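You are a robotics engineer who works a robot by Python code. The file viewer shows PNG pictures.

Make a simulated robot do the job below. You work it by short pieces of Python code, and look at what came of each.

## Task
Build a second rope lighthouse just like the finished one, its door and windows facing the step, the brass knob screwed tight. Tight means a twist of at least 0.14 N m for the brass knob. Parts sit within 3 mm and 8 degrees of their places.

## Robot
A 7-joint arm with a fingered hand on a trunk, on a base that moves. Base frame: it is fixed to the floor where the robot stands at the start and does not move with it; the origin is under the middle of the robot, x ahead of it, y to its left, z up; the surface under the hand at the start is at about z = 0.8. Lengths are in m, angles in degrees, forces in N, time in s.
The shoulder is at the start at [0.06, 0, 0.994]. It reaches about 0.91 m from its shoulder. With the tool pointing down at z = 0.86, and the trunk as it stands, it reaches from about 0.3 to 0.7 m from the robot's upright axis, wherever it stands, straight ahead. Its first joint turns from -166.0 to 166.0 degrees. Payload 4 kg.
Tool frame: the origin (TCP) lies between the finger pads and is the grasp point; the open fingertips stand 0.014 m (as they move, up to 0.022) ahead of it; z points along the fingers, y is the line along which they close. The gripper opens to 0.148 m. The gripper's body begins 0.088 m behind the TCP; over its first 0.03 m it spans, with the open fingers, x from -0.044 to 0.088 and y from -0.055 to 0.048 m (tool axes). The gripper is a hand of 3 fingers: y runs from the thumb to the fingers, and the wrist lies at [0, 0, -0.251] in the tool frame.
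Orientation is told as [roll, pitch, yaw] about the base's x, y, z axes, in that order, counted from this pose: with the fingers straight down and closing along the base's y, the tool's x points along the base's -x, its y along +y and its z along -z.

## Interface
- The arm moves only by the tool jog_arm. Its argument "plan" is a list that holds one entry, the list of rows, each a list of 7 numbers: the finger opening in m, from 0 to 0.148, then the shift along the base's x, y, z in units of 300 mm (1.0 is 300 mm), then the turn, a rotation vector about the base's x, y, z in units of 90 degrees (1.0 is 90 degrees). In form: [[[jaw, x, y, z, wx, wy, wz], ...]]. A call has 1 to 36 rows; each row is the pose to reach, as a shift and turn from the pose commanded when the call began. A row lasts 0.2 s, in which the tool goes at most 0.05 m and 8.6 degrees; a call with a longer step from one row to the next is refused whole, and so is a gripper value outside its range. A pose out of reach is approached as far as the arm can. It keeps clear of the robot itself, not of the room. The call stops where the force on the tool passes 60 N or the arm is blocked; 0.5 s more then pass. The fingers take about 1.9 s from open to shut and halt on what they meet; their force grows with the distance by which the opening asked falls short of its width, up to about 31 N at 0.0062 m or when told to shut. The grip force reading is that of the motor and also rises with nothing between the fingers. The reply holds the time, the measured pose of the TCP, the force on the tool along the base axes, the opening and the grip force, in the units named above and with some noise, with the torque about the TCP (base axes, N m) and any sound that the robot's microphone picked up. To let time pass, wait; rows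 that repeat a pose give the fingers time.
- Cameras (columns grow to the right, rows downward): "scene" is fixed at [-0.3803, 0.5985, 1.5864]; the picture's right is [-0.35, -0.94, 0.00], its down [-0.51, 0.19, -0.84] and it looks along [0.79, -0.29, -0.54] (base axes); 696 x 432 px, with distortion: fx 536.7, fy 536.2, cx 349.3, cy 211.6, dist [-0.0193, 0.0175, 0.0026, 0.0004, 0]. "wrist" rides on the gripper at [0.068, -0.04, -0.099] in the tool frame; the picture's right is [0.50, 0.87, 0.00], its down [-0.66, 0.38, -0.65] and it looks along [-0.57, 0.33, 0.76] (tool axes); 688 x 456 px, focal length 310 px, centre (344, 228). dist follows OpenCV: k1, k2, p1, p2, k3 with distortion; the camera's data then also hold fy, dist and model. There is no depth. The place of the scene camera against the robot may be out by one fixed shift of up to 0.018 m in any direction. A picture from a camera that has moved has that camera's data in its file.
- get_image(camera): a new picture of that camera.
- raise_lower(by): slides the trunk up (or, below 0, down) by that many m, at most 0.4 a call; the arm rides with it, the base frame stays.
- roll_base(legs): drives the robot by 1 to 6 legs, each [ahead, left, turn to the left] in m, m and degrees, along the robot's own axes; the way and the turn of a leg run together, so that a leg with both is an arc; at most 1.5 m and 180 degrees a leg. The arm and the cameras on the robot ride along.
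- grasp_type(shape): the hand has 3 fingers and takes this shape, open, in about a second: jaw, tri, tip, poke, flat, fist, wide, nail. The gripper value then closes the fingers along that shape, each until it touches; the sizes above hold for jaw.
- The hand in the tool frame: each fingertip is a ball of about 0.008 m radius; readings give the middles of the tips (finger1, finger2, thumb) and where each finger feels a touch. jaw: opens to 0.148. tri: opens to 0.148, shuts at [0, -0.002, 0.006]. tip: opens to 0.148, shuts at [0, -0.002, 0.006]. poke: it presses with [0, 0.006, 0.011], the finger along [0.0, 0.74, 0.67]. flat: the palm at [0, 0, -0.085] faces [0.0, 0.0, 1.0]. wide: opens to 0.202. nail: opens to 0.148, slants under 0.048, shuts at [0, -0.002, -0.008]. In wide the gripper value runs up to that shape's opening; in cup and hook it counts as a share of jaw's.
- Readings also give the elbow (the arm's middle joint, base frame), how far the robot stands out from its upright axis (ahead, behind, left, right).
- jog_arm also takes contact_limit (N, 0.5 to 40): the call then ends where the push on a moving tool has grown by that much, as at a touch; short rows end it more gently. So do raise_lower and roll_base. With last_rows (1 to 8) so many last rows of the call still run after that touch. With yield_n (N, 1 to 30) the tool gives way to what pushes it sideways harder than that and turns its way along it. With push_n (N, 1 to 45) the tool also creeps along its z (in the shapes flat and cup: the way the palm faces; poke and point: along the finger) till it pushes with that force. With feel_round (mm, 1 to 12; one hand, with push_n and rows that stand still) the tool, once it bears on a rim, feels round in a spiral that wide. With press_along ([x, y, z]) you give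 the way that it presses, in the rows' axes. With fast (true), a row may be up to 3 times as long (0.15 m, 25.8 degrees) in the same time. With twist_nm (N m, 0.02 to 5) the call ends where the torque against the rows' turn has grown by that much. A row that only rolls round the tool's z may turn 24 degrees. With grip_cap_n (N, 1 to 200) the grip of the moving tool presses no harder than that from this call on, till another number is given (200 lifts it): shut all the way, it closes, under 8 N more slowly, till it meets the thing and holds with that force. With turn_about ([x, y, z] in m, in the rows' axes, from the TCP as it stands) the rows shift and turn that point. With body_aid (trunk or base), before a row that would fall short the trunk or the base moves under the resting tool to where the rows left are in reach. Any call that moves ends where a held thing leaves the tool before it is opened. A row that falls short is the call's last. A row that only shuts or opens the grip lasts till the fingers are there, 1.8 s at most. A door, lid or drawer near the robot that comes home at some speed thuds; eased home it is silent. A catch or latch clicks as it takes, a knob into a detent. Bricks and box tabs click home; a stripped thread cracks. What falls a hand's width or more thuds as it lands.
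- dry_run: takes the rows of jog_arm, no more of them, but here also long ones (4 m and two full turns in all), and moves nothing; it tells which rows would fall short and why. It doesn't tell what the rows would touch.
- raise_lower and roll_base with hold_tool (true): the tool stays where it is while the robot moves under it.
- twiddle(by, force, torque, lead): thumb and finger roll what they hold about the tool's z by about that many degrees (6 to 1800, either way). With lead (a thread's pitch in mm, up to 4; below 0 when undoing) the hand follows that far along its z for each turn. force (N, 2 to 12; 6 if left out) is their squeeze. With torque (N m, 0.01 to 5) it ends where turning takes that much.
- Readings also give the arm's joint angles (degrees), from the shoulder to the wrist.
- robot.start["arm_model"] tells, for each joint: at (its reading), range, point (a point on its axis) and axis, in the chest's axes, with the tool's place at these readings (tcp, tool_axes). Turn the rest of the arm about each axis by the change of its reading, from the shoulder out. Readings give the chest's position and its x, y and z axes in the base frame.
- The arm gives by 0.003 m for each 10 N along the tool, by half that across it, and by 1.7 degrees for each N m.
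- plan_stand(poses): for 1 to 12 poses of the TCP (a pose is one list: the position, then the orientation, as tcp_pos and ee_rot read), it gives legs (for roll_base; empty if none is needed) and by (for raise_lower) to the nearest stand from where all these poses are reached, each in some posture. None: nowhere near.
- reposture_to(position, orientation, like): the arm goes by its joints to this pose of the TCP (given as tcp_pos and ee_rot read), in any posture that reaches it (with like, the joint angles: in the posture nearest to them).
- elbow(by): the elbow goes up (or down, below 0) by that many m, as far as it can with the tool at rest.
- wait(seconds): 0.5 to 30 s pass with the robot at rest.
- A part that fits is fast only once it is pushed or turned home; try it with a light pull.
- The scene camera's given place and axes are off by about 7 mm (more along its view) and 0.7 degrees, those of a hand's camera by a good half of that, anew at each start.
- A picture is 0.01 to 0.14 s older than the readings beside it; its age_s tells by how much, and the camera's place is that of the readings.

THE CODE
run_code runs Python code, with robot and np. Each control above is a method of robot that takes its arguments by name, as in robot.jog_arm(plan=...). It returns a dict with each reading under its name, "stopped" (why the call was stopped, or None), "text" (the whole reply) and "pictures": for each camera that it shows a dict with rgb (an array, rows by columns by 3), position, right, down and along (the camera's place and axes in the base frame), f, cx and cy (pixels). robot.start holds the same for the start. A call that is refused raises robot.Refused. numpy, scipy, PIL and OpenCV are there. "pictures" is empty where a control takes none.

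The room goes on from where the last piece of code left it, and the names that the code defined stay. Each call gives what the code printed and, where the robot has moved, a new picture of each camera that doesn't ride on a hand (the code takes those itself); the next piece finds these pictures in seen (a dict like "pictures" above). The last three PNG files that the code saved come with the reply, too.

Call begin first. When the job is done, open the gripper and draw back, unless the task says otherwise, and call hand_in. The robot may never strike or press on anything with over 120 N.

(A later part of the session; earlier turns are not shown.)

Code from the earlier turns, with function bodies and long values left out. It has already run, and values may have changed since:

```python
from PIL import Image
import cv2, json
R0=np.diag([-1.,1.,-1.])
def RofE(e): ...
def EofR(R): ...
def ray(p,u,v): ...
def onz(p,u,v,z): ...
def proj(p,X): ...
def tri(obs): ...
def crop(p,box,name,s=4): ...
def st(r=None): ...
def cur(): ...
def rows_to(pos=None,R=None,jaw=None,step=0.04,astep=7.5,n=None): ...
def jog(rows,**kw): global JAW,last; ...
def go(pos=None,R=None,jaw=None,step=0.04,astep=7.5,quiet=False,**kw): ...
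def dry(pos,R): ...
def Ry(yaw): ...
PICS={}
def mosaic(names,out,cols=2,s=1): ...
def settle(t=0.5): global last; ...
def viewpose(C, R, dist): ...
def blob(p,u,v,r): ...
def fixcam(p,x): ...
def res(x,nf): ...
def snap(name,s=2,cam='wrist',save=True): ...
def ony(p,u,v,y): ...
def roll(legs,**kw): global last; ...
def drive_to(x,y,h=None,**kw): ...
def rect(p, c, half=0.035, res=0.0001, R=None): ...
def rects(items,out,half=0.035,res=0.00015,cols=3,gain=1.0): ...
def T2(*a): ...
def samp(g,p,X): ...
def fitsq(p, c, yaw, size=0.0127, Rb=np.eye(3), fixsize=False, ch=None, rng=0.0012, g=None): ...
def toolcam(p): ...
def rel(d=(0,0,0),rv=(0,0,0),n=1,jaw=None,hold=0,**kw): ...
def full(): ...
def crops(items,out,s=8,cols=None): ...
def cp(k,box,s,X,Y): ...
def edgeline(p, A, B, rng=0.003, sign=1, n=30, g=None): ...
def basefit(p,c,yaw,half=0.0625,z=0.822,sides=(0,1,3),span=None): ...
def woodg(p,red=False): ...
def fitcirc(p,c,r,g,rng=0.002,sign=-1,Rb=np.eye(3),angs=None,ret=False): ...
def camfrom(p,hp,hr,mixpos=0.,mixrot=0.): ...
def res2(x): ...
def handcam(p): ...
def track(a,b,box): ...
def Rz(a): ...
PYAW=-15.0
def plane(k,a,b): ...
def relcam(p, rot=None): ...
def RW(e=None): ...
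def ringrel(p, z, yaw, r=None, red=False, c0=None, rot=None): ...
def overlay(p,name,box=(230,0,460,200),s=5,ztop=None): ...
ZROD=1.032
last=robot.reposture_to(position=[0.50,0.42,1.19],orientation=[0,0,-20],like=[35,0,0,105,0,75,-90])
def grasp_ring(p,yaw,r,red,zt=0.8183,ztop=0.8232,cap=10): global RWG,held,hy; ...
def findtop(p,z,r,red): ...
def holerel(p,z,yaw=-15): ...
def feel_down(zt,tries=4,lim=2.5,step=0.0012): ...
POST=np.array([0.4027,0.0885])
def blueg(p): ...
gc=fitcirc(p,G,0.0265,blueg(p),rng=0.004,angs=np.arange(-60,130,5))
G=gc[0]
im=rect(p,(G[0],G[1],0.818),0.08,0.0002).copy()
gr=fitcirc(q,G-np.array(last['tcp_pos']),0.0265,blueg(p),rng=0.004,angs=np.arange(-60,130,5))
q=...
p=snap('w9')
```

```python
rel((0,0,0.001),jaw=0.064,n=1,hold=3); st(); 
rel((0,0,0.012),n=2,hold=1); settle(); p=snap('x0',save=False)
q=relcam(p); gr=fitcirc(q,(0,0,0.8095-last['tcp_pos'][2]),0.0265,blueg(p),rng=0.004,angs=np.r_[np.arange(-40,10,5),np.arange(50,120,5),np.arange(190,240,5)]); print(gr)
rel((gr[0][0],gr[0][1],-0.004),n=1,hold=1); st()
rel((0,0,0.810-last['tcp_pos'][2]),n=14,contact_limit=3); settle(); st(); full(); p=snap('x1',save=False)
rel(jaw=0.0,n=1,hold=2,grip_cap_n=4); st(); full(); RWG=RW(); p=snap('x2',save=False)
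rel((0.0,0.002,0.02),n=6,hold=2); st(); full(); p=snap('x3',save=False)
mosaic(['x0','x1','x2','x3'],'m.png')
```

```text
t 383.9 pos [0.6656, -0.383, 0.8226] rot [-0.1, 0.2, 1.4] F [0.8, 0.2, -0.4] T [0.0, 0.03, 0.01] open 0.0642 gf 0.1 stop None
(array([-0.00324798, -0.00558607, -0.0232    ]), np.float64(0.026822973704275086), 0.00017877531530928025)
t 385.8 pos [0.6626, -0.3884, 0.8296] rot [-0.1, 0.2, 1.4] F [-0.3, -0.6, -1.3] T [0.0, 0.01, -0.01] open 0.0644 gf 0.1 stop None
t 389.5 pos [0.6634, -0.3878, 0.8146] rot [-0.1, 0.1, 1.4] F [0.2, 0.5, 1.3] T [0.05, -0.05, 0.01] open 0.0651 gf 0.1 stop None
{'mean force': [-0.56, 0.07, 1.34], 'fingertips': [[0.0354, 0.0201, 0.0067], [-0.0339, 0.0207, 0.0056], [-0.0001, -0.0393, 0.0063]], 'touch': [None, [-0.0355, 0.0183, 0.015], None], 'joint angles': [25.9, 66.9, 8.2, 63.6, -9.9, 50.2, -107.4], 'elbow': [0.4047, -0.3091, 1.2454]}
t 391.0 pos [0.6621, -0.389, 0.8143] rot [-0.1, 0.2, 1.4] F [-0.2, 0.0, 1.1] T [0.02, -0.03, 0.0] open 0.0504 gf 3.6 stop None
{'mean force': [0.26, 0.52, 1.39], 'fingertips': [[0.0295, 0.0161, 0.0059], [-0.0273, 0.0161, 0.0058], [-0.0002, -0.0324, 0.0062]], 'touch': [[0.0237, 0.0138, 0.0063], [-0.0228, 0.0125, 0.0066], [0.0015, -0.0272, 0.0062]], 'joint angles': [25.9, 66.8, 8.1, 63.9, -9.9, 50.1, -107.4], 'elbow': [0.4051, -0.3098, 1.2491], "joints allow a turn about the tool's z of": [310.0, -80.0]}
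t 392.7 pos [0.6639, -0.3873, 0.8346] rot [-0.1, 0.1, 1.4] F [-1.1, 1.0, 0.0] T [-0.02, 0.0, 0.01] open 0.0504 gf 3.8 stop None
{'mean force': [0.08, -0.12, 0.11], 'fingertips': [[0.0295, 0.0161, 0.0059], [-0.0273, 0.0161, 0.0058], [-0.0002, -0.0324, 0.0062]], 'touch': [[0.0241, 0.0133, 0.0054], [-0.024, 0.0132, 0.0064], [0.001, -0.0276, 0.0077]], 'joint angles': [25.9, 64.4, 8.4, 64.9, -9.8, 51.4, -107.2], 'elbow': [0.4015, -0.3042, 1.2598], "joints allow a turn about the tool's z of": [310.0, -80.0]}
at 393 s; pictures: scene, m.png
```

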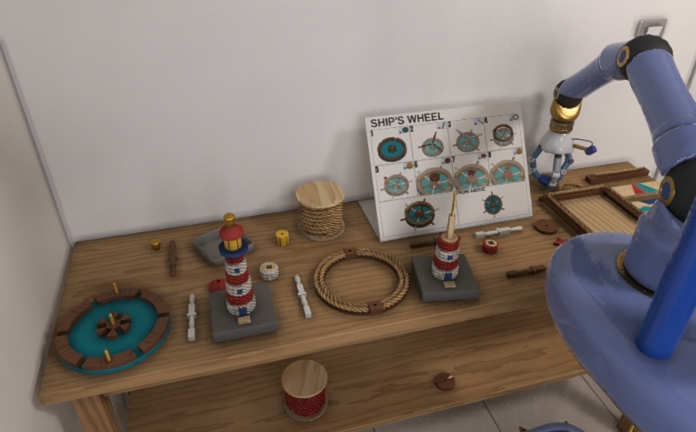

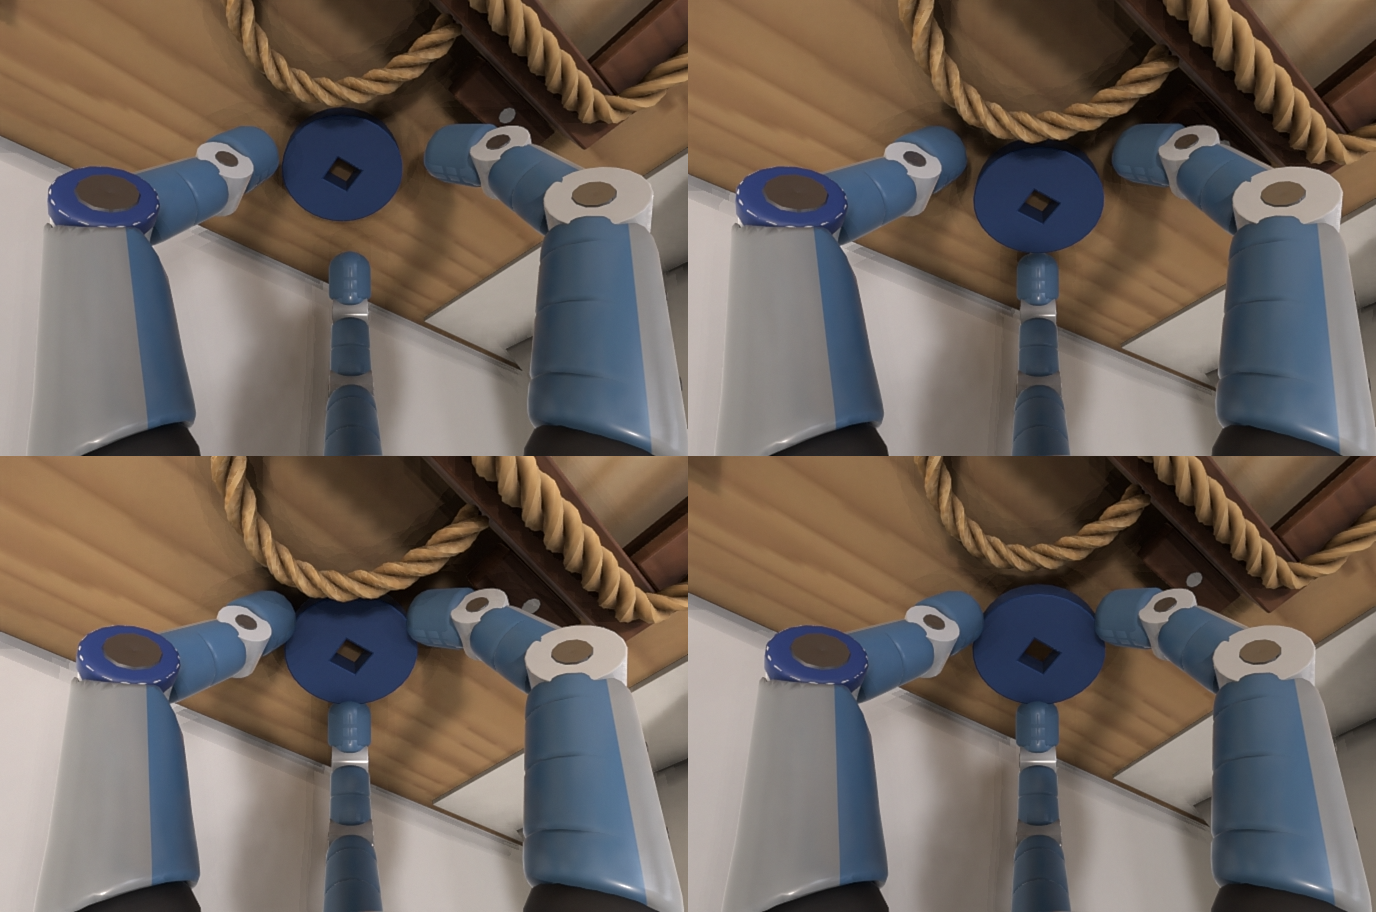

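```python
go([0.65,-0.385,0.88],step=0.015)
go([0.47,-0.35,0.885],step=0.025); full()
go([0.435,-0.15,0.875],step=0.025); full()
go([0.435,-0.15,0.83],step=0.015)
rel((0,0,-0.02),n=14,contact_limit=1.5); settle(); st(); full()
rel((0,0,0.0005),jaw=0.066,n=1,hold=3); st()
rel((0,0,0.07),n=4,hold=1); settle(); p=snap('x4'); full()
```

```text
t 393.9 pos [0.6485, -0.3836, 0.8808] rot [-0.2, 0.1, 1.3] F [0.6, 0.2, -1.2] T [-0.02, -0.03, -0.01] open 0.0497 gf 3.8 stop None
t 395.9 pos [0.4697, -0.35, 0.885] rot [-0.2, 0.0, 1.3] F [0.6, 0.0, -0.7] T [0.0, -0.03, 0.0] open 0.0498 gf 3.9 stop None
{'fingertips': [[0.0278, 0.0177, 0.0054], [-0.0282, 0.0163, 0.0061], [-0.0002, -0.0324, 0.0062]], 'touch': [[0.0226, 0.0123, 0.0075], [-0.0221, 0.0131, 0.0065], [0.0013, -0.0269, 0.0072]], 'joint angles': [34.2, 34.5, 9.1, 118.4, -11.1, 27.9, -107.9], 'elbow': [0.3007, -0.2922, 1.402], "joints allow a turn about the tool's z of": [350.0, -110.0]}
t 398.1 pos [0.435, -0.1511, 0.8749] rot [-0.2, 0.1, 1.3] F [-0.1, 0.3, 0.3] T [0.0, -0.04, 0.0] open 0.0498 gf 3.7 stop None
{'fingertips': [[0.0278, 0.0177, 0.0054], [-0.0282, 0.0163, 0.0061], [-0.0002, -0.0324, 0.0062]], 'touch': [[0.0231, 0.0129, 0.0075], [-0.0229, 0.0131, 0.0065], [0.001, -0.0271, 0.0063]], 'joint angles': [2.2, 29.2, 6.3, 133.8, -10.5, 17.6, -77.7], 'elbow': [0.3066, -0.1739, 1.4245], "joints allow a turn about the tool's z of": [320.0, -150.0]}
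t 399.1 pos [0.4361, -0.1495, 0.8294] rot [-0.1, 0.2, 1.4] F [-0.3, 0.2, -0.3] T [-0.03, 0.02, -0.01] open 0.0497 gf 4.4 stop None
t 402.5 pos [0.4362, -0.1495, 0.8145] rot [-0.2, 0.1, 1.4] F [-0.6, 0.9, 1.0] T [-0.02, 0.04, 0.04] open 0.0504 gf 4.3 stop None
{'mean force': [0.09, -0.26, 1.03], 'fingertips': [[0.0276, 0.0163, 0.0053], [-0.0287, 0.016, 0.0065], [-0.0002, -0.0324, 0.0062]], 'touch': [[0.0228, 0.0133, 0.0056], [-0.0225, 0.0129, 0.0073], [0.001, -0.0264, 0.0062]], 'joint angles': [-1.2, 40.1, 2.8, 131.7, -12.5, 8.6, -75.4], 'elbow': [0.3527, -0.167, 1.3805]}
t 404.6 pos [0.4362, -0.1494, 0.8144] rot [-0.1, 0.1, 1.4] F [-0.2, -1.0, 0.4] T [-0.01, -0.02, -0.01] open 0.0661 gf 0.1 stop None
{'mean force': [0.24, 0.06, -0.19], 'fingertips': [[0.0349, 0.0212, 0.0063], [-0.0352, 0.0203, 0.0059], [0.0002, -0.0409, 0.0063]], 'joint angles': [3.5, 27.3, 7.8, 133.9, -11.0, 19.4, -77.2], 'elbow': [0.2963, -0.1764, 1.4302]}
at 406 s; pictures: scene, x4.png
```

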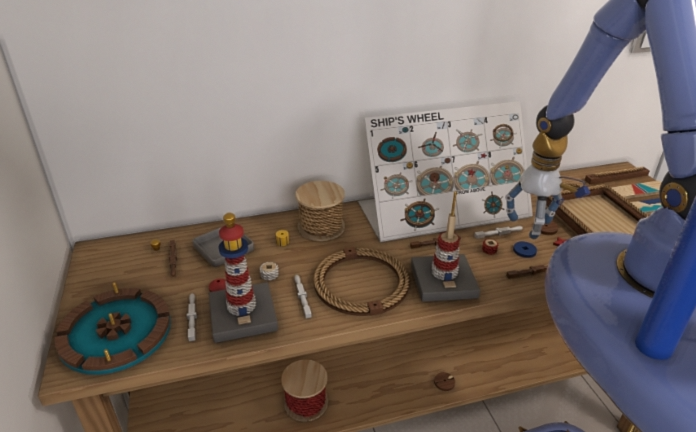

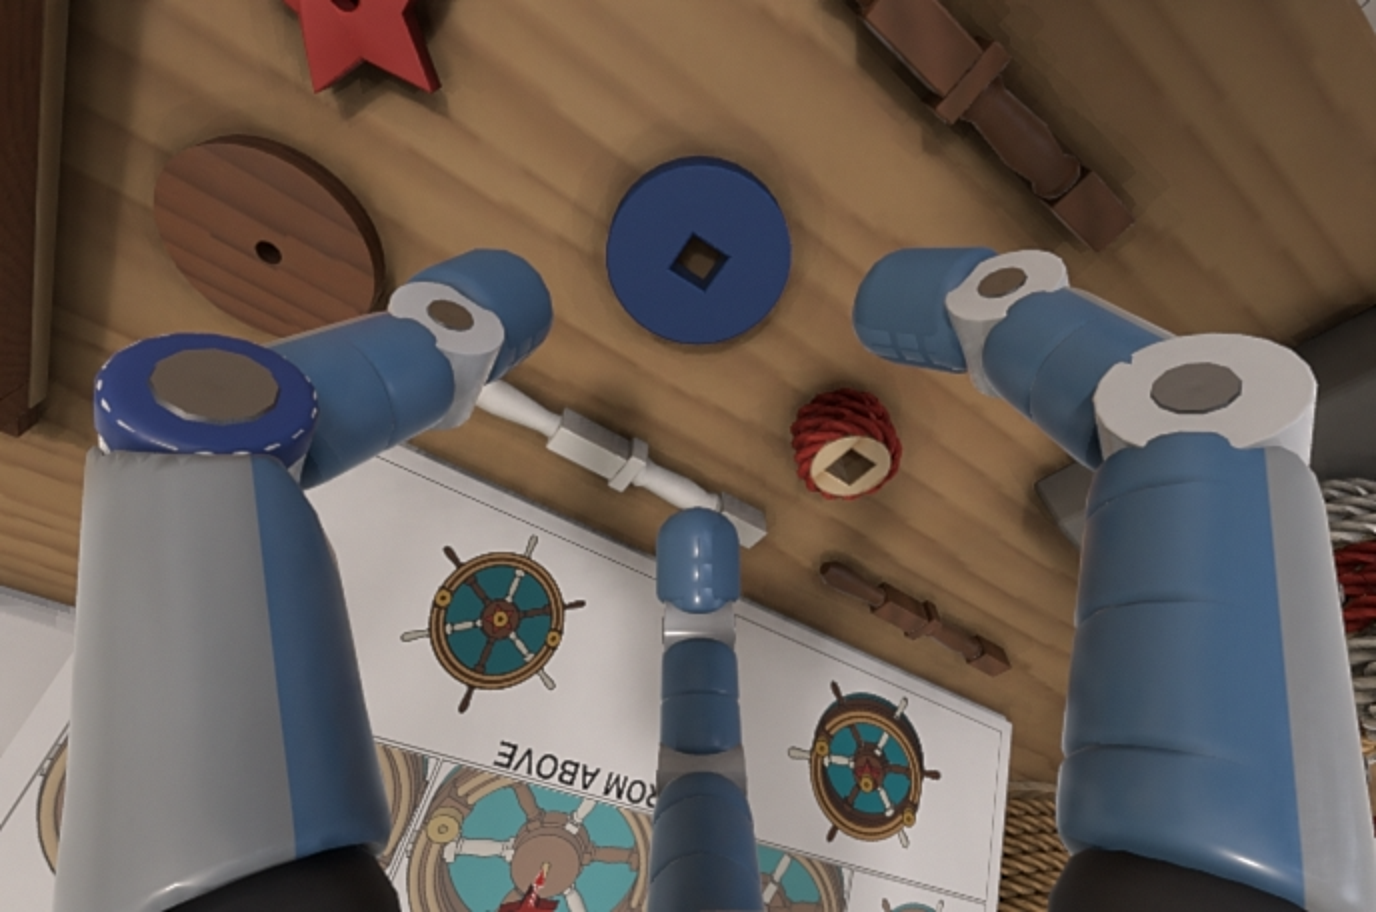

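```python
go([0.43,-0.17,1.16],Ry(0))
drive_to(0.02,0.22,0)
go([0.52,0.38,1.10],Ry(-10),jaw=0.06)
go([0.56,0.41,0.93],Ry(-10)); settle(); p=snap('y0'); full()
```

```text
t 408.2 pos [0.4311, -0.1691, 1.1593] rot [0.0, -0.5, -0.1] F [0.8, -0.4, -0.6] T [0.01, 0.01, -0.01] open 0.0661 gf 0.0 stop None
t 411.6 pos [0.4017, 0.2214, 1.1611] rot [0.0, -0.3, -0.3] F [0.6, 0.5, 0.1] T [0.01, 0.0, -0.02] open 0.0661 gf 0.0 stop None
base [0.0224, 0.2151, 0.3] [-0.582, 0.008]
t 413.2 pos [0.5197, 0.3774, 1.0984] rot [-0.1, 0.1, -9.7] F [-0.2, -0.4, -0.5] T [0.01, -0.01, -0.04] open 0.0587 gf 0.0 stop None
t 414.6 pos [0.5604, 0.413, 0.9313] rot [-0.1, 0.0, -10.2] F [0.2, -0.4, -0.5] T [0.03, 0.02, 0.0] open 0.0591 gf 0.0 stop None
{'mean force': [-0.22, -0.42, -0.05], 'fingertips': [[0.0322, 0.0191, 0.0057], [-0.0331, 0.0187, 0.0055], [-0.0003, -0.0375, 0.0068]], 'joint angles': [-10.6, 43.2, 16.5, 90.2, -15.0, 48.8, -46.8], 'elbow': [0.3318, 0.2745, 1.3681]}
at 415 s; pictures: scene, y0.png
```

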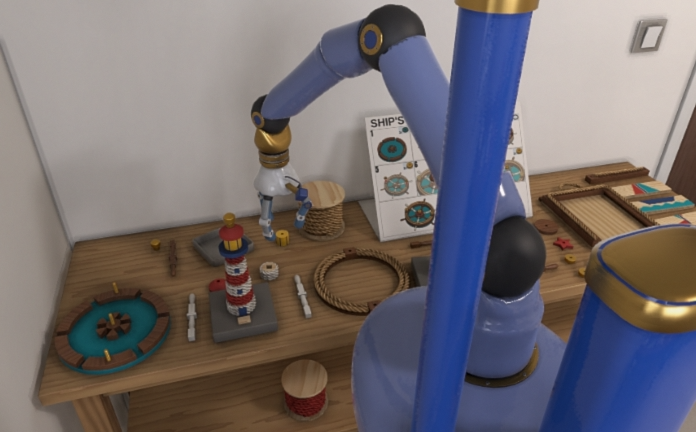

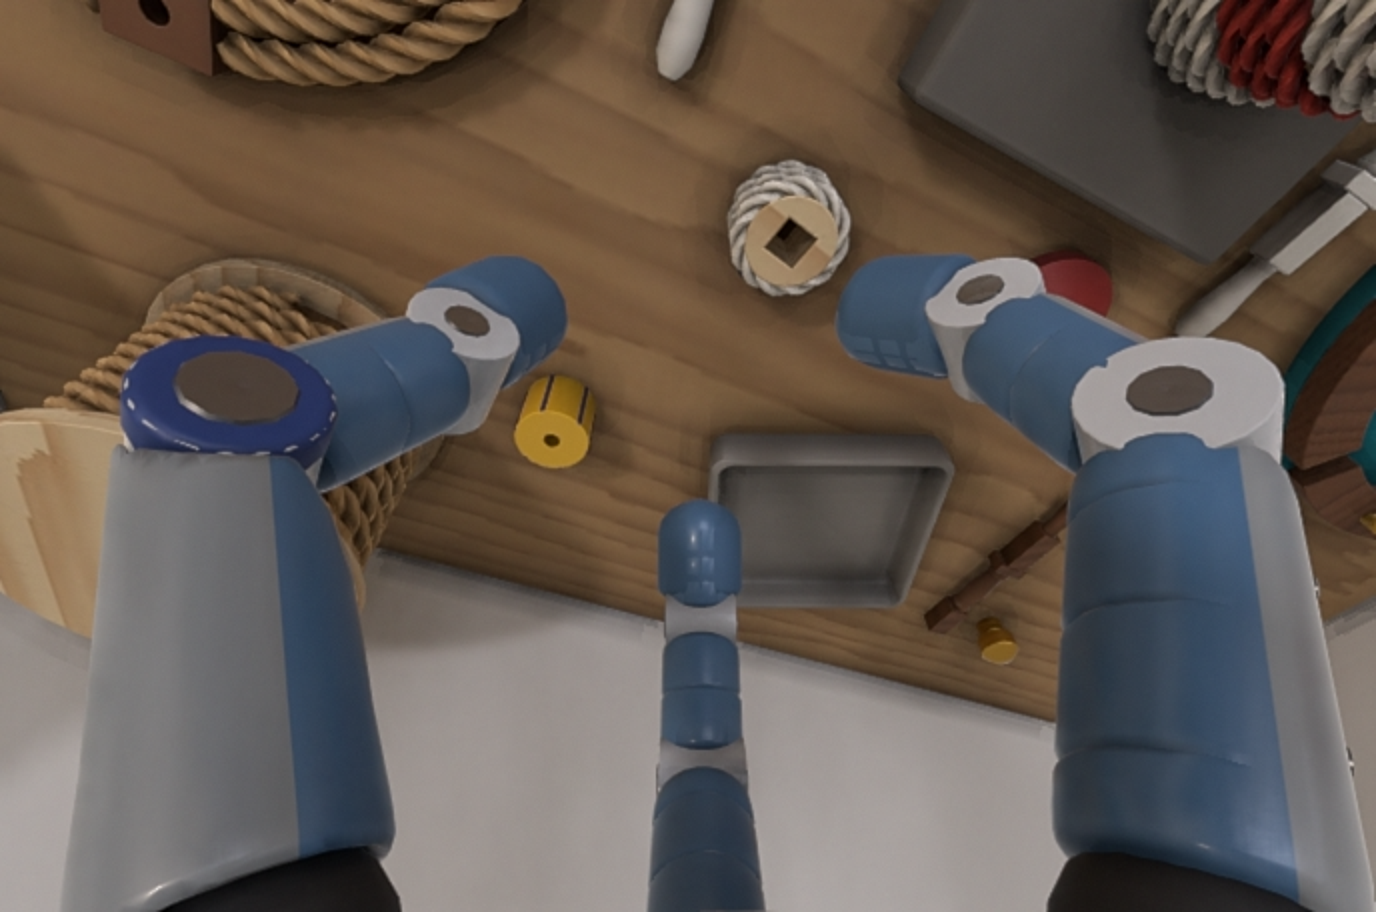

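```python
c,y,s,e=fitsq(p,onz(p,791/2,243/2,0.8235),-15,rng=0.002); print(c,y,s,e,fitcirc(p,c,0.015,woodg(p))); CW=c
go([0.585,0.40,0.98],Ry(-20))
go([0.585,0.40,0.98],Ry(-110))
go([0.585,0.41,0.98],Ry(-200)); full()
go([CW[0]+0.015,CW[1],0.88],Ry(-200),jaw=0.054); settle(); p=snap('y1'); full()
rects([('y0',CW),('y1',CW)],'a.png',cols=2)
```

```text
[0.55389127 0.44465658 0.8235    ] -16.919670956393297 0.012443699902426745 6.762204621049436e-05 (array([0.55403704, 0.44466747, 0.8235    ]), np.float64(0.015436512571263937), 0.00023515659242237565)
t 415.8 pos [0.5825, 0.3989, 0.9793] rot [0.1, -0.1, -20.2] F [1.0, -0.3, 0.1] T [-0.02, 0.0, 0.02] open 0.0591 gf 0.0 stop None
t 418.6 pos [0.5857, 0.3997, 0.9803] rot [-0.2, -0.1, -109.8] F [0.4, 1.0, 0.1] T [0.01, 0.0, 0.0] open 0.0591 gf 0.1 stop None
t 421.5 pos [0.5858, 0.4104, 0.9794] rot [0.0, 0.1, 159.9] F [0.2, -0.7, 0.0] T [-0.02, 0.03, -0.03] open 0.0591 gf 0.1 stop None
{'fingertips': [[0.0322, 0.0191, 0.0057], [-0.0331, 0.0187, 0.0055], [-0.0003, -0.0375, 0.0068]], 'joint angles': [-37.1, 43.7, -25.5, 81.9, 20.1, 58.9, 117.6], 'elbow': [0.2937, 0.3615, 1.3664], "joints allow a turn about the tool's z of": [70.0, -340.0]}
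t 422.5 pos [0.5677, 0.4433, 0.8794] rot [0.3, 0.1, 160.2] F [0.1, -0.1, 1.1] T [-0.01, 0.01, 0.03] open 0.0536 gf 0.0 stop None
{'mean force': [0.07, 0.02, -0.15], 'fingertips': [[0.0307, 0.017, 0.0059], [-0.0298, 0.0178, 0.0064], [-0.0001, -0.0354, 0.0063]], 'joint angles': [-39.2, 52.5, -22.1, 84.7, 23.6, 47.4, 118.9], 'elbow': [0.3125, 0.387, 1.323]}
at 423 s; pictures: scene, y1.png, a.png
```

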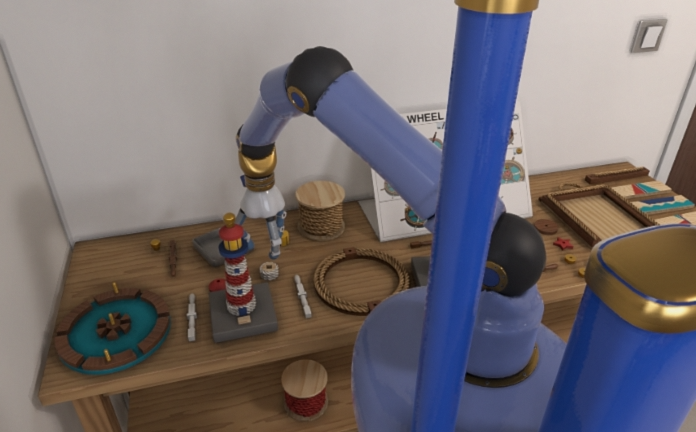

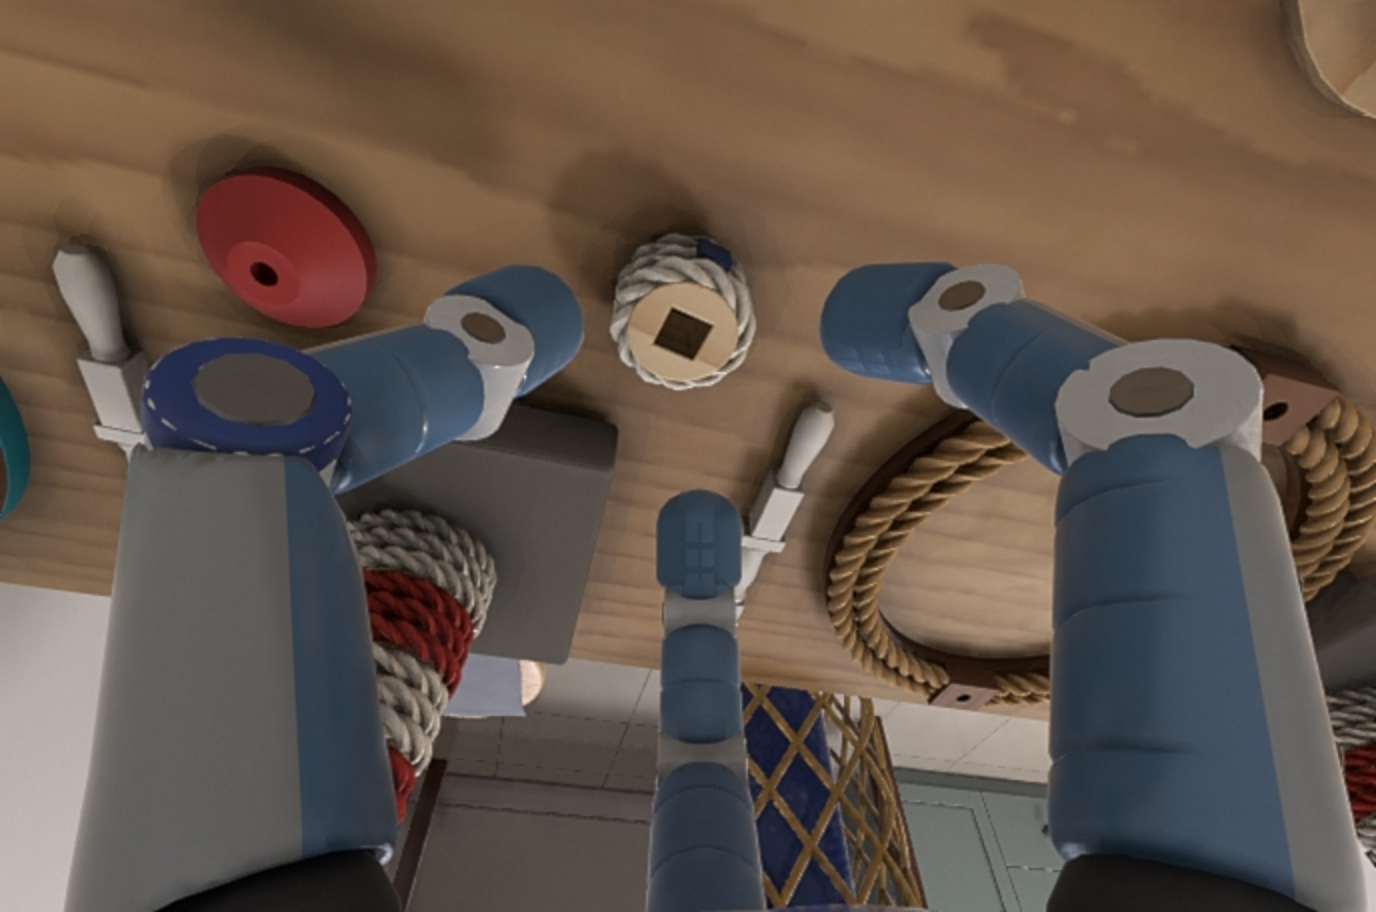

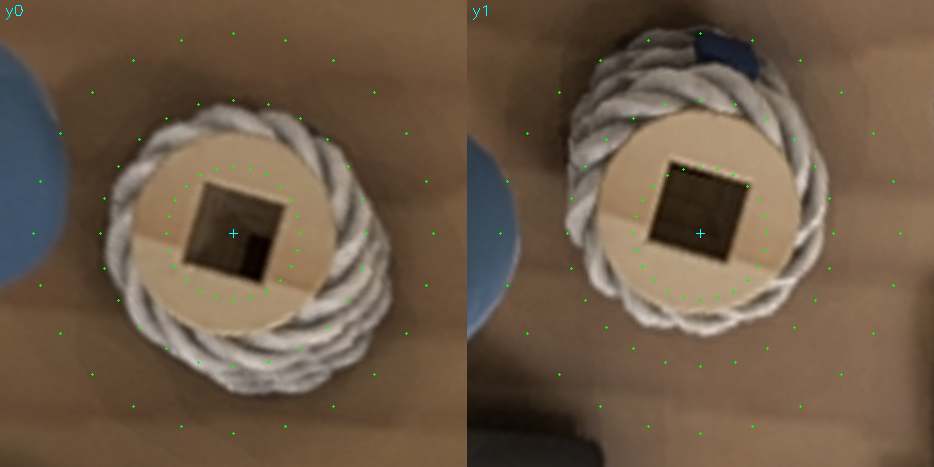

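```python
print('model base corner',onz(p,615/2,465/2,0.824),onz(p,565/2,662/2,0.824))
q=relcam(p); c1=fitsq(q,onz(q,683/2,333/2,0.8235-last['tcp_pos'][2]),-17,rng=0.002)[0]; print(c1)
rel((c1[0],c1[1],-0.02),n=3,hold=1); settle(); st(); p=snap('y2',save=False)
grasp_ring(p,-17,0.0155,False)
```

```text
model base corner [0.50639655 0.45843872 0.824     ] [0.38515567 0.46917024 0.824     ]
[-0.01093781  0.00142767 -0.0561    ]
t 424.5 pos [0.5592, 0.4455, 0.8608] rot [0.2, 0.1, 160.3] F [0.0, 1.1, 0.1] T [0.01, -0.01, -0.01] open 0.0532 gf 0.0 stop None
rel [-0.0018 -0.001  -0.0376] -16.0 0.0126 (array([-0.00207953, -0.00104562, -0.0376    ]), np.float64(0.01612829187305453), 0.00025250538898727906)
t 427.3 pos [0.5556, 0.4453, 0.8177] rot [0.2, 0.1, 160.3] F [-0.1, -0.1, 0.5] T [-0.01, 0.01, -0.01] open 0.0532 gf 0.2 stop None
(array([2.62062417e-03, 1.78879846e-05, 7.62286699e-03]), np.float64(-16.257670619062086), np.float64(0.012220018673850218), np.float64(0.9699029325805356))
t 429.2 pos [0.5556, 0.4453, 0.8176] rot [0.2, 0.1, 160.3] F [0.2, 0.1, -0.2] T [-0.01, -0.02, -0.01] open 0.0363 gf 8.2 stop None
{'mean force': [-0.08, 0.02, 0.13], 'fingertips': [[0.0217, 0.0125, 0.0051], [-0.0229, 0.014, 0.0064], [0.0003, -0.0251, 0.0063]], 'touch': [[0.017, 0.0099, 0.0053], [-0.0194, 0.01, 0.0059], [-0.0006, -0.0195, 0.0061]], 'joint angles': [-38.6, 58.4, -19.7, 85.8, 25.9, 40.4, 117.7], 'elbow': [0.3277, 0.3997, 1.2952], "joints allow a turn about the tool's z of": [70.0, -350.0]}
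(array([ 0.00282039, -0.00027947,  0.00796309]), np.float64(-16.402720082399632), np.float64(0.012220985788623661), np.float64(0.966142313965984))
t 430.4 pos [0.5556, 0.445, 0.8479] rot [0.1, 0.2, 160.2] F [0.6, 0.7, -0.5] T [-0.01, 0.01, -0.02] open 0.0366 gf 9.8 stop None
[ 0.0027977  -0.00024105  0.00809323] -16.51714930945488
at 430 s; pictures: scene, g_c.png
```

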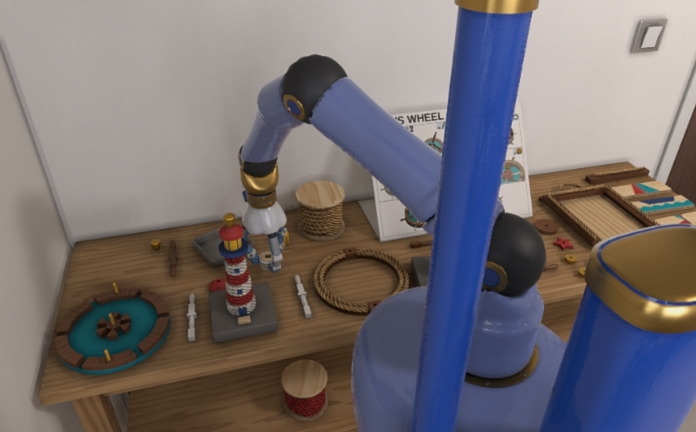

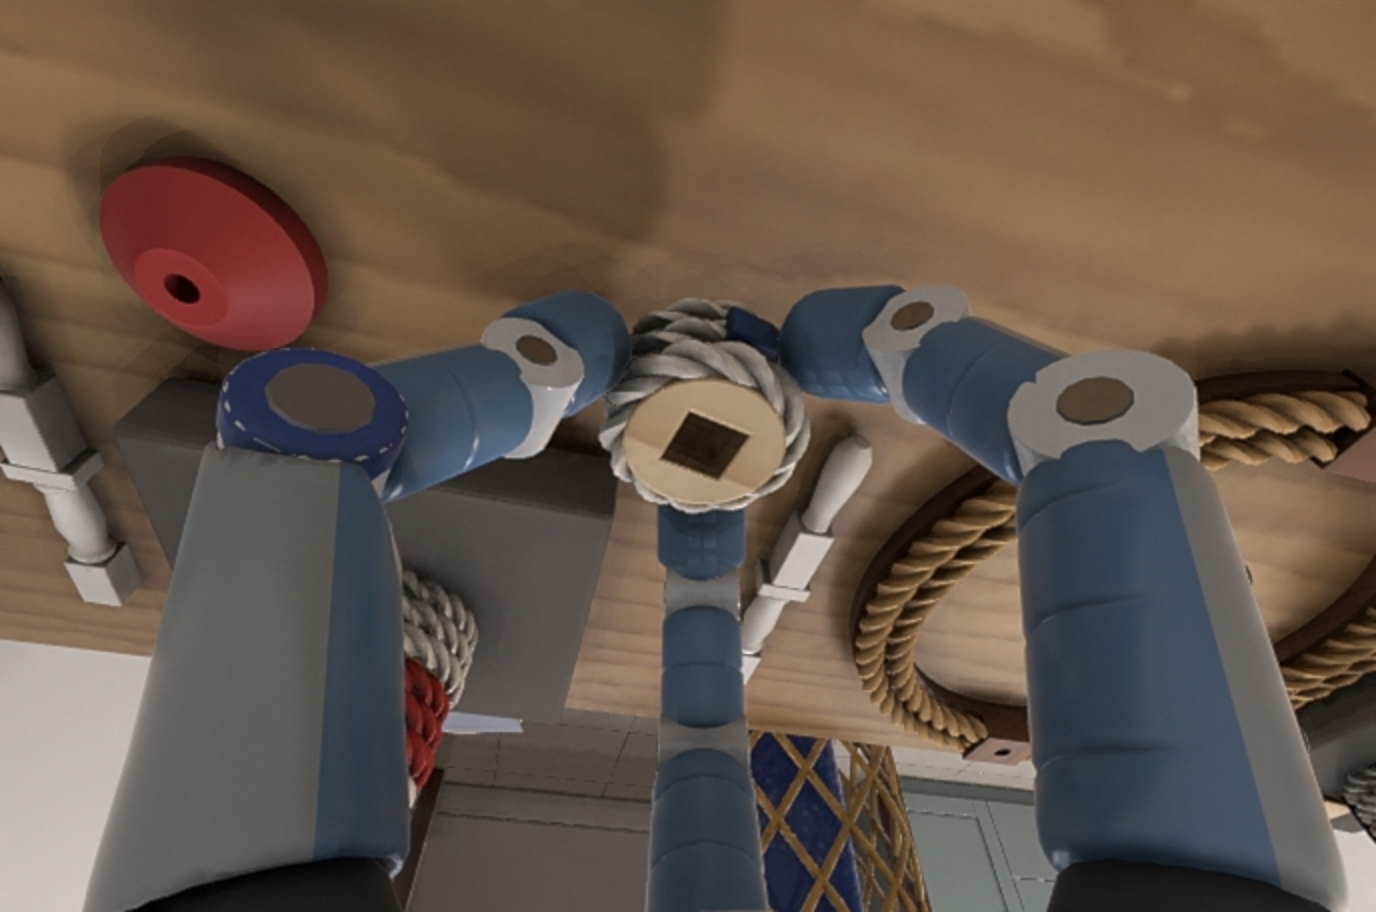

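```python
held,hy,s=holerel(PICS['g_c'],0.0055,-16.5); print(held,hy,s)
DY=165-hy; RP=Rz(DY)@RWG@R0; off=Rz(DY)@held; tgt=POST-off[:2]; print(DY,EofR(RP))
go([0.57,0.42,0.97],RWG@R0)
go([0.54,0.33,1.12],RWG@R0)
go([0.46,0.20,1.12],Rz(DY/2)@RWG@R0)
go([*tgt,1.11],RP)
go([*tgt,1.075],RP); settle(); st(); full(); p=snap('z0',save=False); overlay(p,'a.png',ztop=0.919)
h,y,s=holerel(p,held[2]); print(h,y,s); ft=findtop(p,0.9195,0.0176,True); print(ft)
```

```text
[ 0.00066524 -0.00072971  0.0055    ] -16.600708716334264 0.012526759479172044
181.60070871633425 [  0.2          0.1        -18.09929128]
t 431.7 pos [0.5706, 0.4196, 0.9702] rot [0.1, 0.2, 160.2] F [0.5, -0.1, 0.2] T [-0.02, 0.03, 0.01] open 0.0366 gf 9.8 stop None
t 433.1 pos [0.5402, 0.3314, 1.1195] rot [0.3, 0.0, 160.2] F [-0.1, -1.2, 0.3] T [0.02, -0.01, 0.0] open 0.0366 gf 9.9 stop None
t 436.0 pos [0.4604, 0.1981, 1.1207] rot [0.2, -0.1, -108.7] F [-0.3, 0.0, -0.2] T [0.0, -0.01, -0.01] open 0.0366 gf 10.0 stop None
t 439.1 pos [0.4034, 0.0877, 1.109] rot [0.2, 0.3, -18.1] F [-0.1, -0.5, 0.1] T [0.0, -0.03, -0.02] open 0.0366 gf 10.6 stop None
t 439.8 pos [0.4025, 0.0887, 1.0759] rot [0.1, 0.3, -18.2] F [-0.9, -0.6, 0.6] T [0.05, -0.03, -0.02] open 0.0366 gf 10.3 stop None
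t 440.3 pos [0.4025, 0.0888, 1.0741] rot [0.1, 0.3, -18.2] F [0.2, -0.1, -0.3] T [0.01, 0.01, -0.05] open 0.0366 gf 9.7 stop None
{'mean force': [0.06, -0.17, -0.17], 'fingertips': [[0.0217, 0.0125, 0.0051], [-0.0235, 0.0138, 0.0048], [0.0003, -0.0251, 0.0063]], 'touch': [[0.0171, 0.0096, 0.0046], [-0.0186, 0.0101, 0.0051], [-0.0004, -0.0199, 0.0057]], 'joint angles': [-3.9, 4.7, -27.2, 120.5, 2.7, 55.6, -96.3], 'elbow': [0.1428, 0.206, 1.4812]}
[-0.00078348  0.00054373  0.0055    ] -14.842469749480527 0.01252517186901331
(array([-0.00098063,  0.00021653, -0.1546    ]), np.float64(0.01780427976102617), 6.6052352885952e-05, array([0.4015, 0.089 , 0.9195]))
at 440 s; pictures: scene, a.png
```

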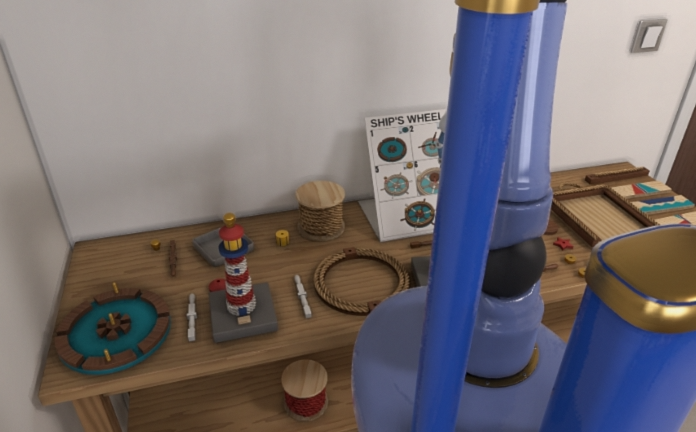

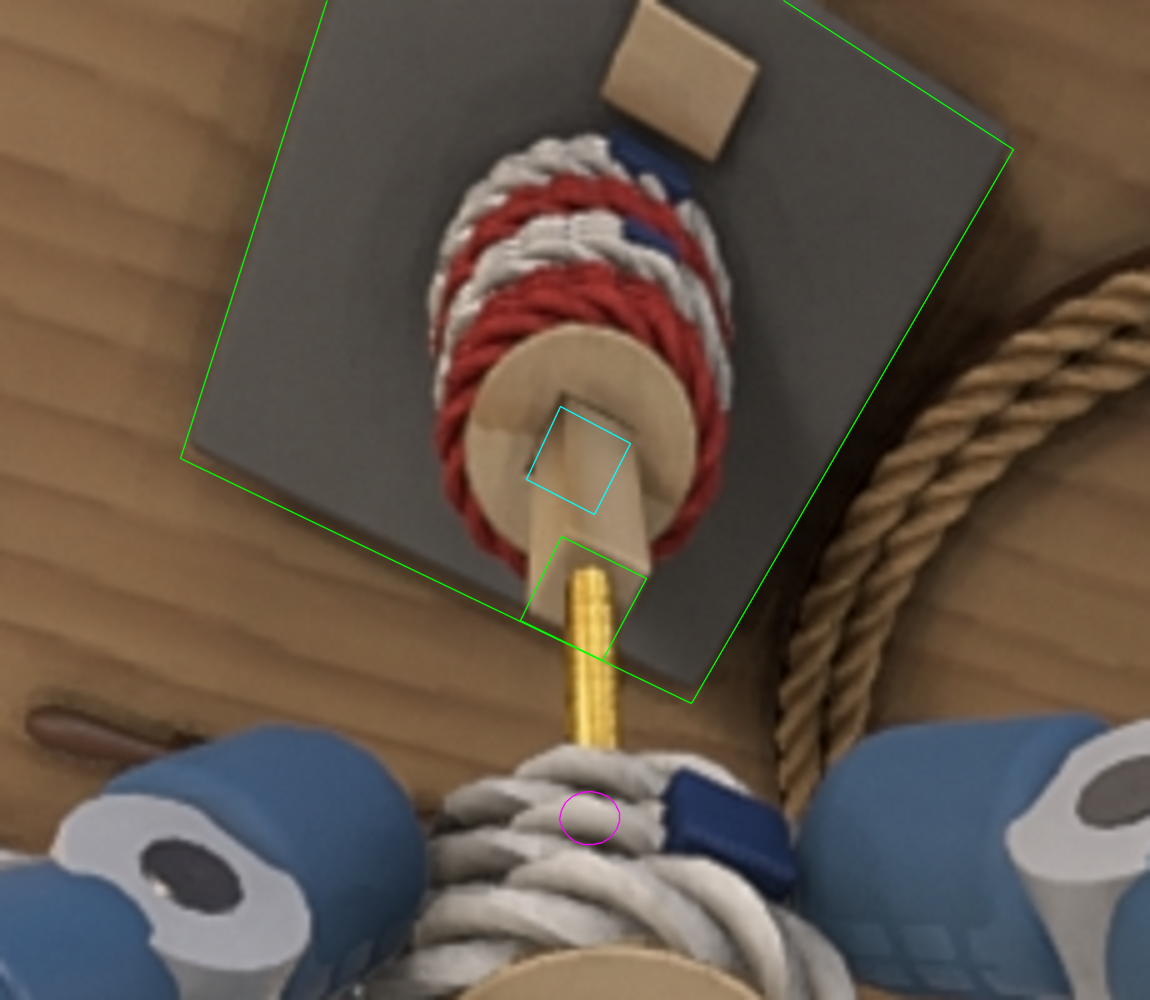

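```python
def thread(d,y,z1=1.007):
    rel((d[0],d[1],-0.012),rv=(0,0,PYAW-y),n=3,hold=1); st()
    rel((0,0,z1-last['tcp_pos'][2]),n=14,contact_limit=2.5); settle(); st()
    snap('t1',save=False)
    assert last['tcp_pos'][2]<z1+0.005
thread(ft[0]-h,y)
ok=feel_down(0.982); print(ok)
p=snap('t2',save=False); crops([('t1',(280,170,420,350)),('t2',(280,170,420,350))],'a.png',5)
if ok:
    ok=feel_down(0.947,lim=3,step=0.0015); print(ok)
    if ok:
        rel(jaw=0.052,hold=3); st(); print(last.get('heard')); settle(); p=snap('z1')
```

```text
t 441.2 pos [0.4017, 0.0882, 1.0631] rot [0.1, 0.3, -18.2] F [0.2, 0.0, -0.6] T [-0.05, 0.01, 0.03] open 0.0367 gf 9.7 stop None
t 444.9 pos [0.4028, 0.0865, 1.0077] rot [0.1, 0.3, -18.2] F [0.0, -0.3, -0.7] T [0.01, 0.02, 0.01] open 0.0366 gf 10.3 stop None
[0.4025, 0.0878, 0.9935] [-0.03 -0.1   0.1 ] True
False
at 449 s; pictures: scene, a.png
```

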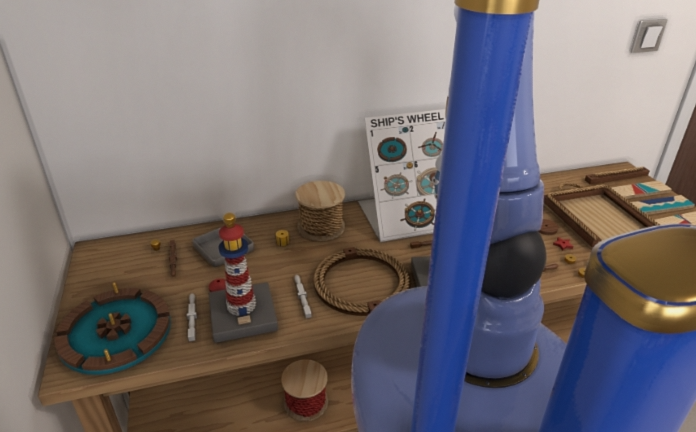

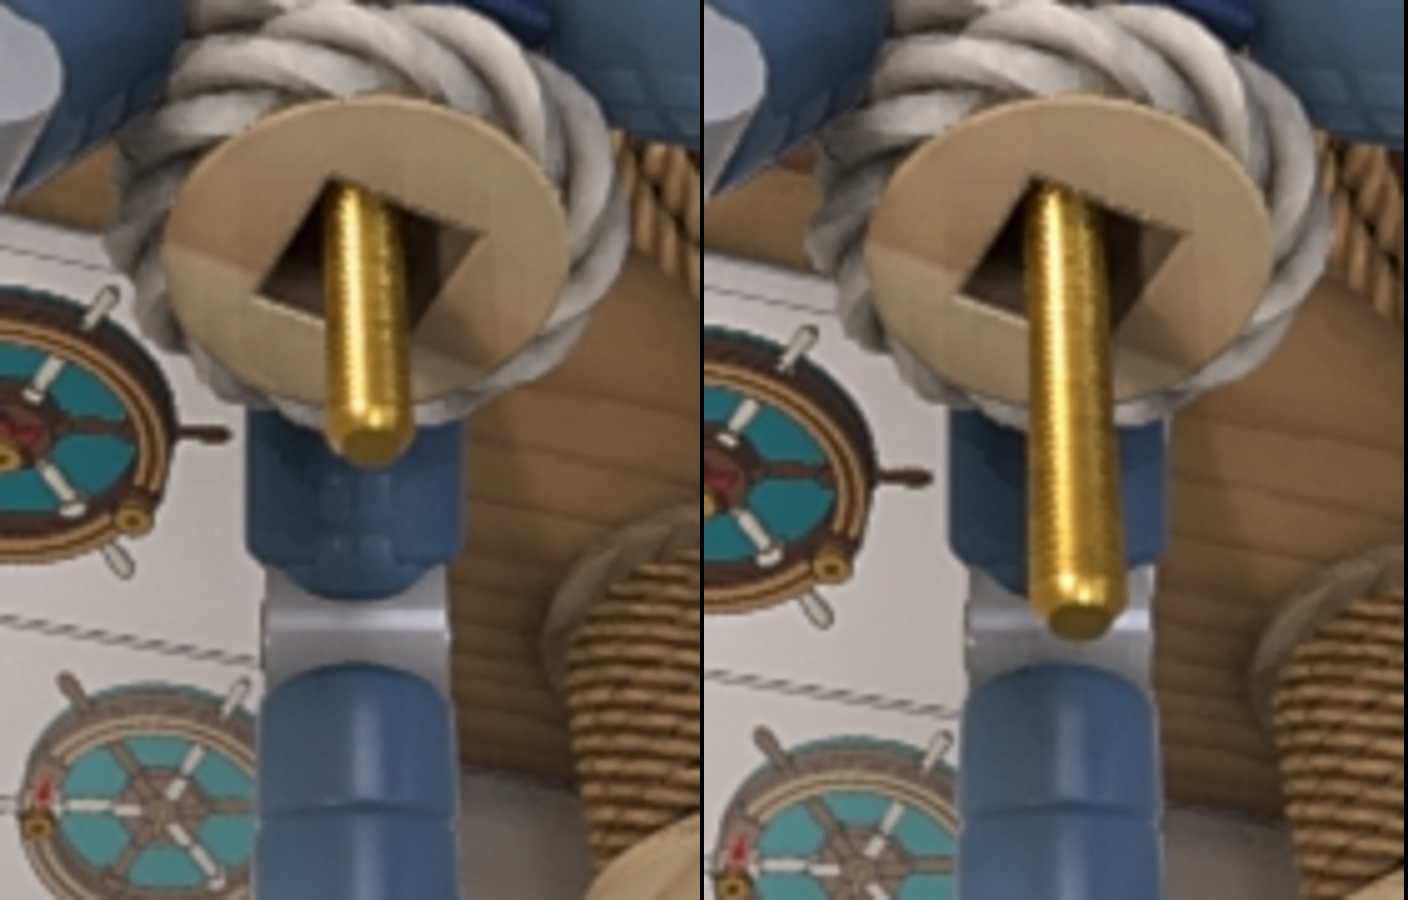

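```python
def rodoff(k,X,Y,box=(280,170),s=5):
    pp=PICS[k]; q=relcam(pp); return onz(q,box[0]+X/s-.5,box[1]+Y/s-.5,ZROD-pp['state']['tcp_pos'][2])
d1=rodoff('t1',372,446)-h; d2=rodoff('t2',1080-704,621)-h; print(d1,d2)
d=(d1+d2)/2
rel((d[0],d[1],0.001),n=1,hold=1); st()
ok=feel_down(0.982,lim=3); print(ok)
p=snap('t3',save=False); crops([('t2',(280,170,420,350)),('t3',(280,170,420,350))],'a.png',5)
```

```text
[-0.00024247  0.00032598  0.0188    ] [-8.57013819e-05  1.42372485e-04  3.30000000e-02]
t 449.2 pos [0.4031, 0.0878, 0.9943] rot [0.1, 0.4, -18.4] F [1.0, -0.3, 0.0] T [0.0, 0.01, 0.07] open 0.0365 gf 10.5 stop None
[0.403, 0.0883, 0.9825] [-0.41 -1.44  0.21] False
True
at 452 s; pictures: scene, a.png
```

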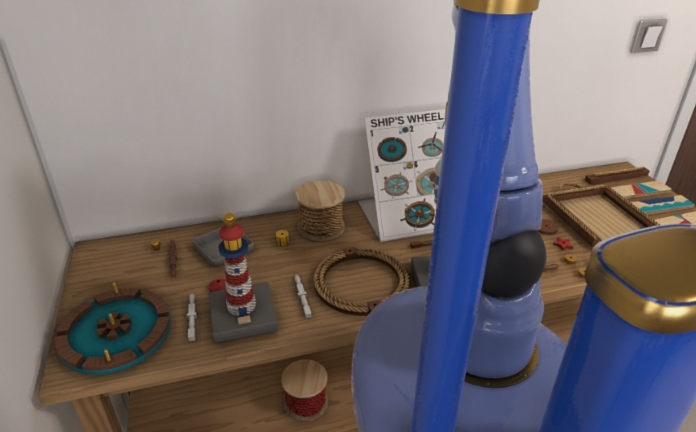

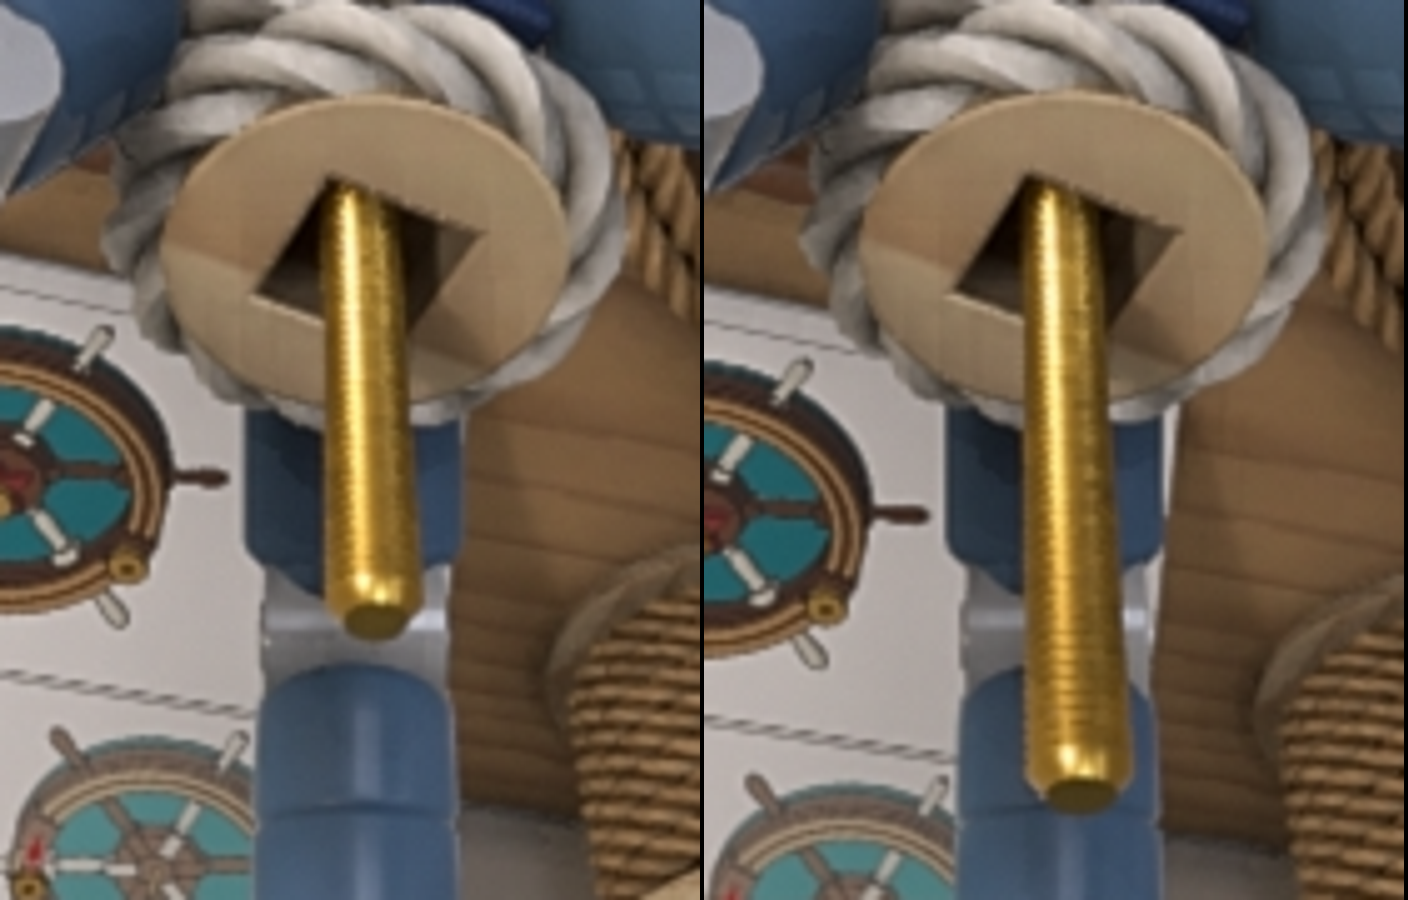

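```python
rel((-0.0002,-0.0007,0),n=1,hold=1)
ok=feel_down(0.947,lim=3,step=0.0015); print(ok); assert ok
rel(jaw=0.052,hold=3); st(); print(last.get('heard')); settle(); p=snap('z1')
rel((0,0,0.15),n=6); st()
go([0.45,-0.07,1.09],Ry(-55),jaw=0.05)
go([0.465,-0.070,0.90],Ry(-55))
go([0.465,-0.070,0.86],Ry(-55)); settle(); p=snap('z2'); full()
```

```text
[0.4024, 0.0883, 0.9461] [0.2  0.24 0.4 ] False
True
t 459.8 pos [0.4024, 0.0883, 0.9461] rot [0.1, 0.3, -18.2] F [0.2, -0.5, 0.4] T [-0.03, -0.01, -0.01] open 0.0519 gf 0.1 stop None
None
t 462.0 pos [0.4012, 0.0875, 1.0961] rot [0.1, 0.2, -18.3] F [0.5, -0.3, 0.1] T [0.01, -0.01, 0.02] open 0.0519 gf 0.1 stop None
t 463.4 pos [0.4505, -0.07, 1.09] rot [0.0, 0.1, -55.2] F [-0.5, 0.0, 0.1] T [0.01, 0.01, -0.01] open 0.0501 gf 0.1 stop None
t 465.5 pos [0.4656, -0.07, 0.9009] rot [0.2, -0.3, -55.1] F [0.4, -0.6, -1.2] T [0.04, 0.01, 0.0] open 0.0502 gf 0.1 stop None
t 466.4 pos [0.4666, -0.0702, 0.8604] rot [0.2, 0.1, -54.7] F [0.1, -0.4, 1.0] T [-0.02, -0.02, 0.01] open 0.0502 gf 0.0 stop None
{'mean force': [0.09, -0.3, 0.11], 'fingertips': [[0.0297, 0.0156, 0.006], [-0.0291, 0.017, 0.0058], [-0.0001, -0.0337, 0.0063]], 'joint angles': [17.8, 49.0, -26.0, 99.8, 32.1, 38.9, -96.6], 'elbow': [0.339, 0.12, 1.3425]}
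at 467 s; pictures: scene, z1.png, z2.png
```

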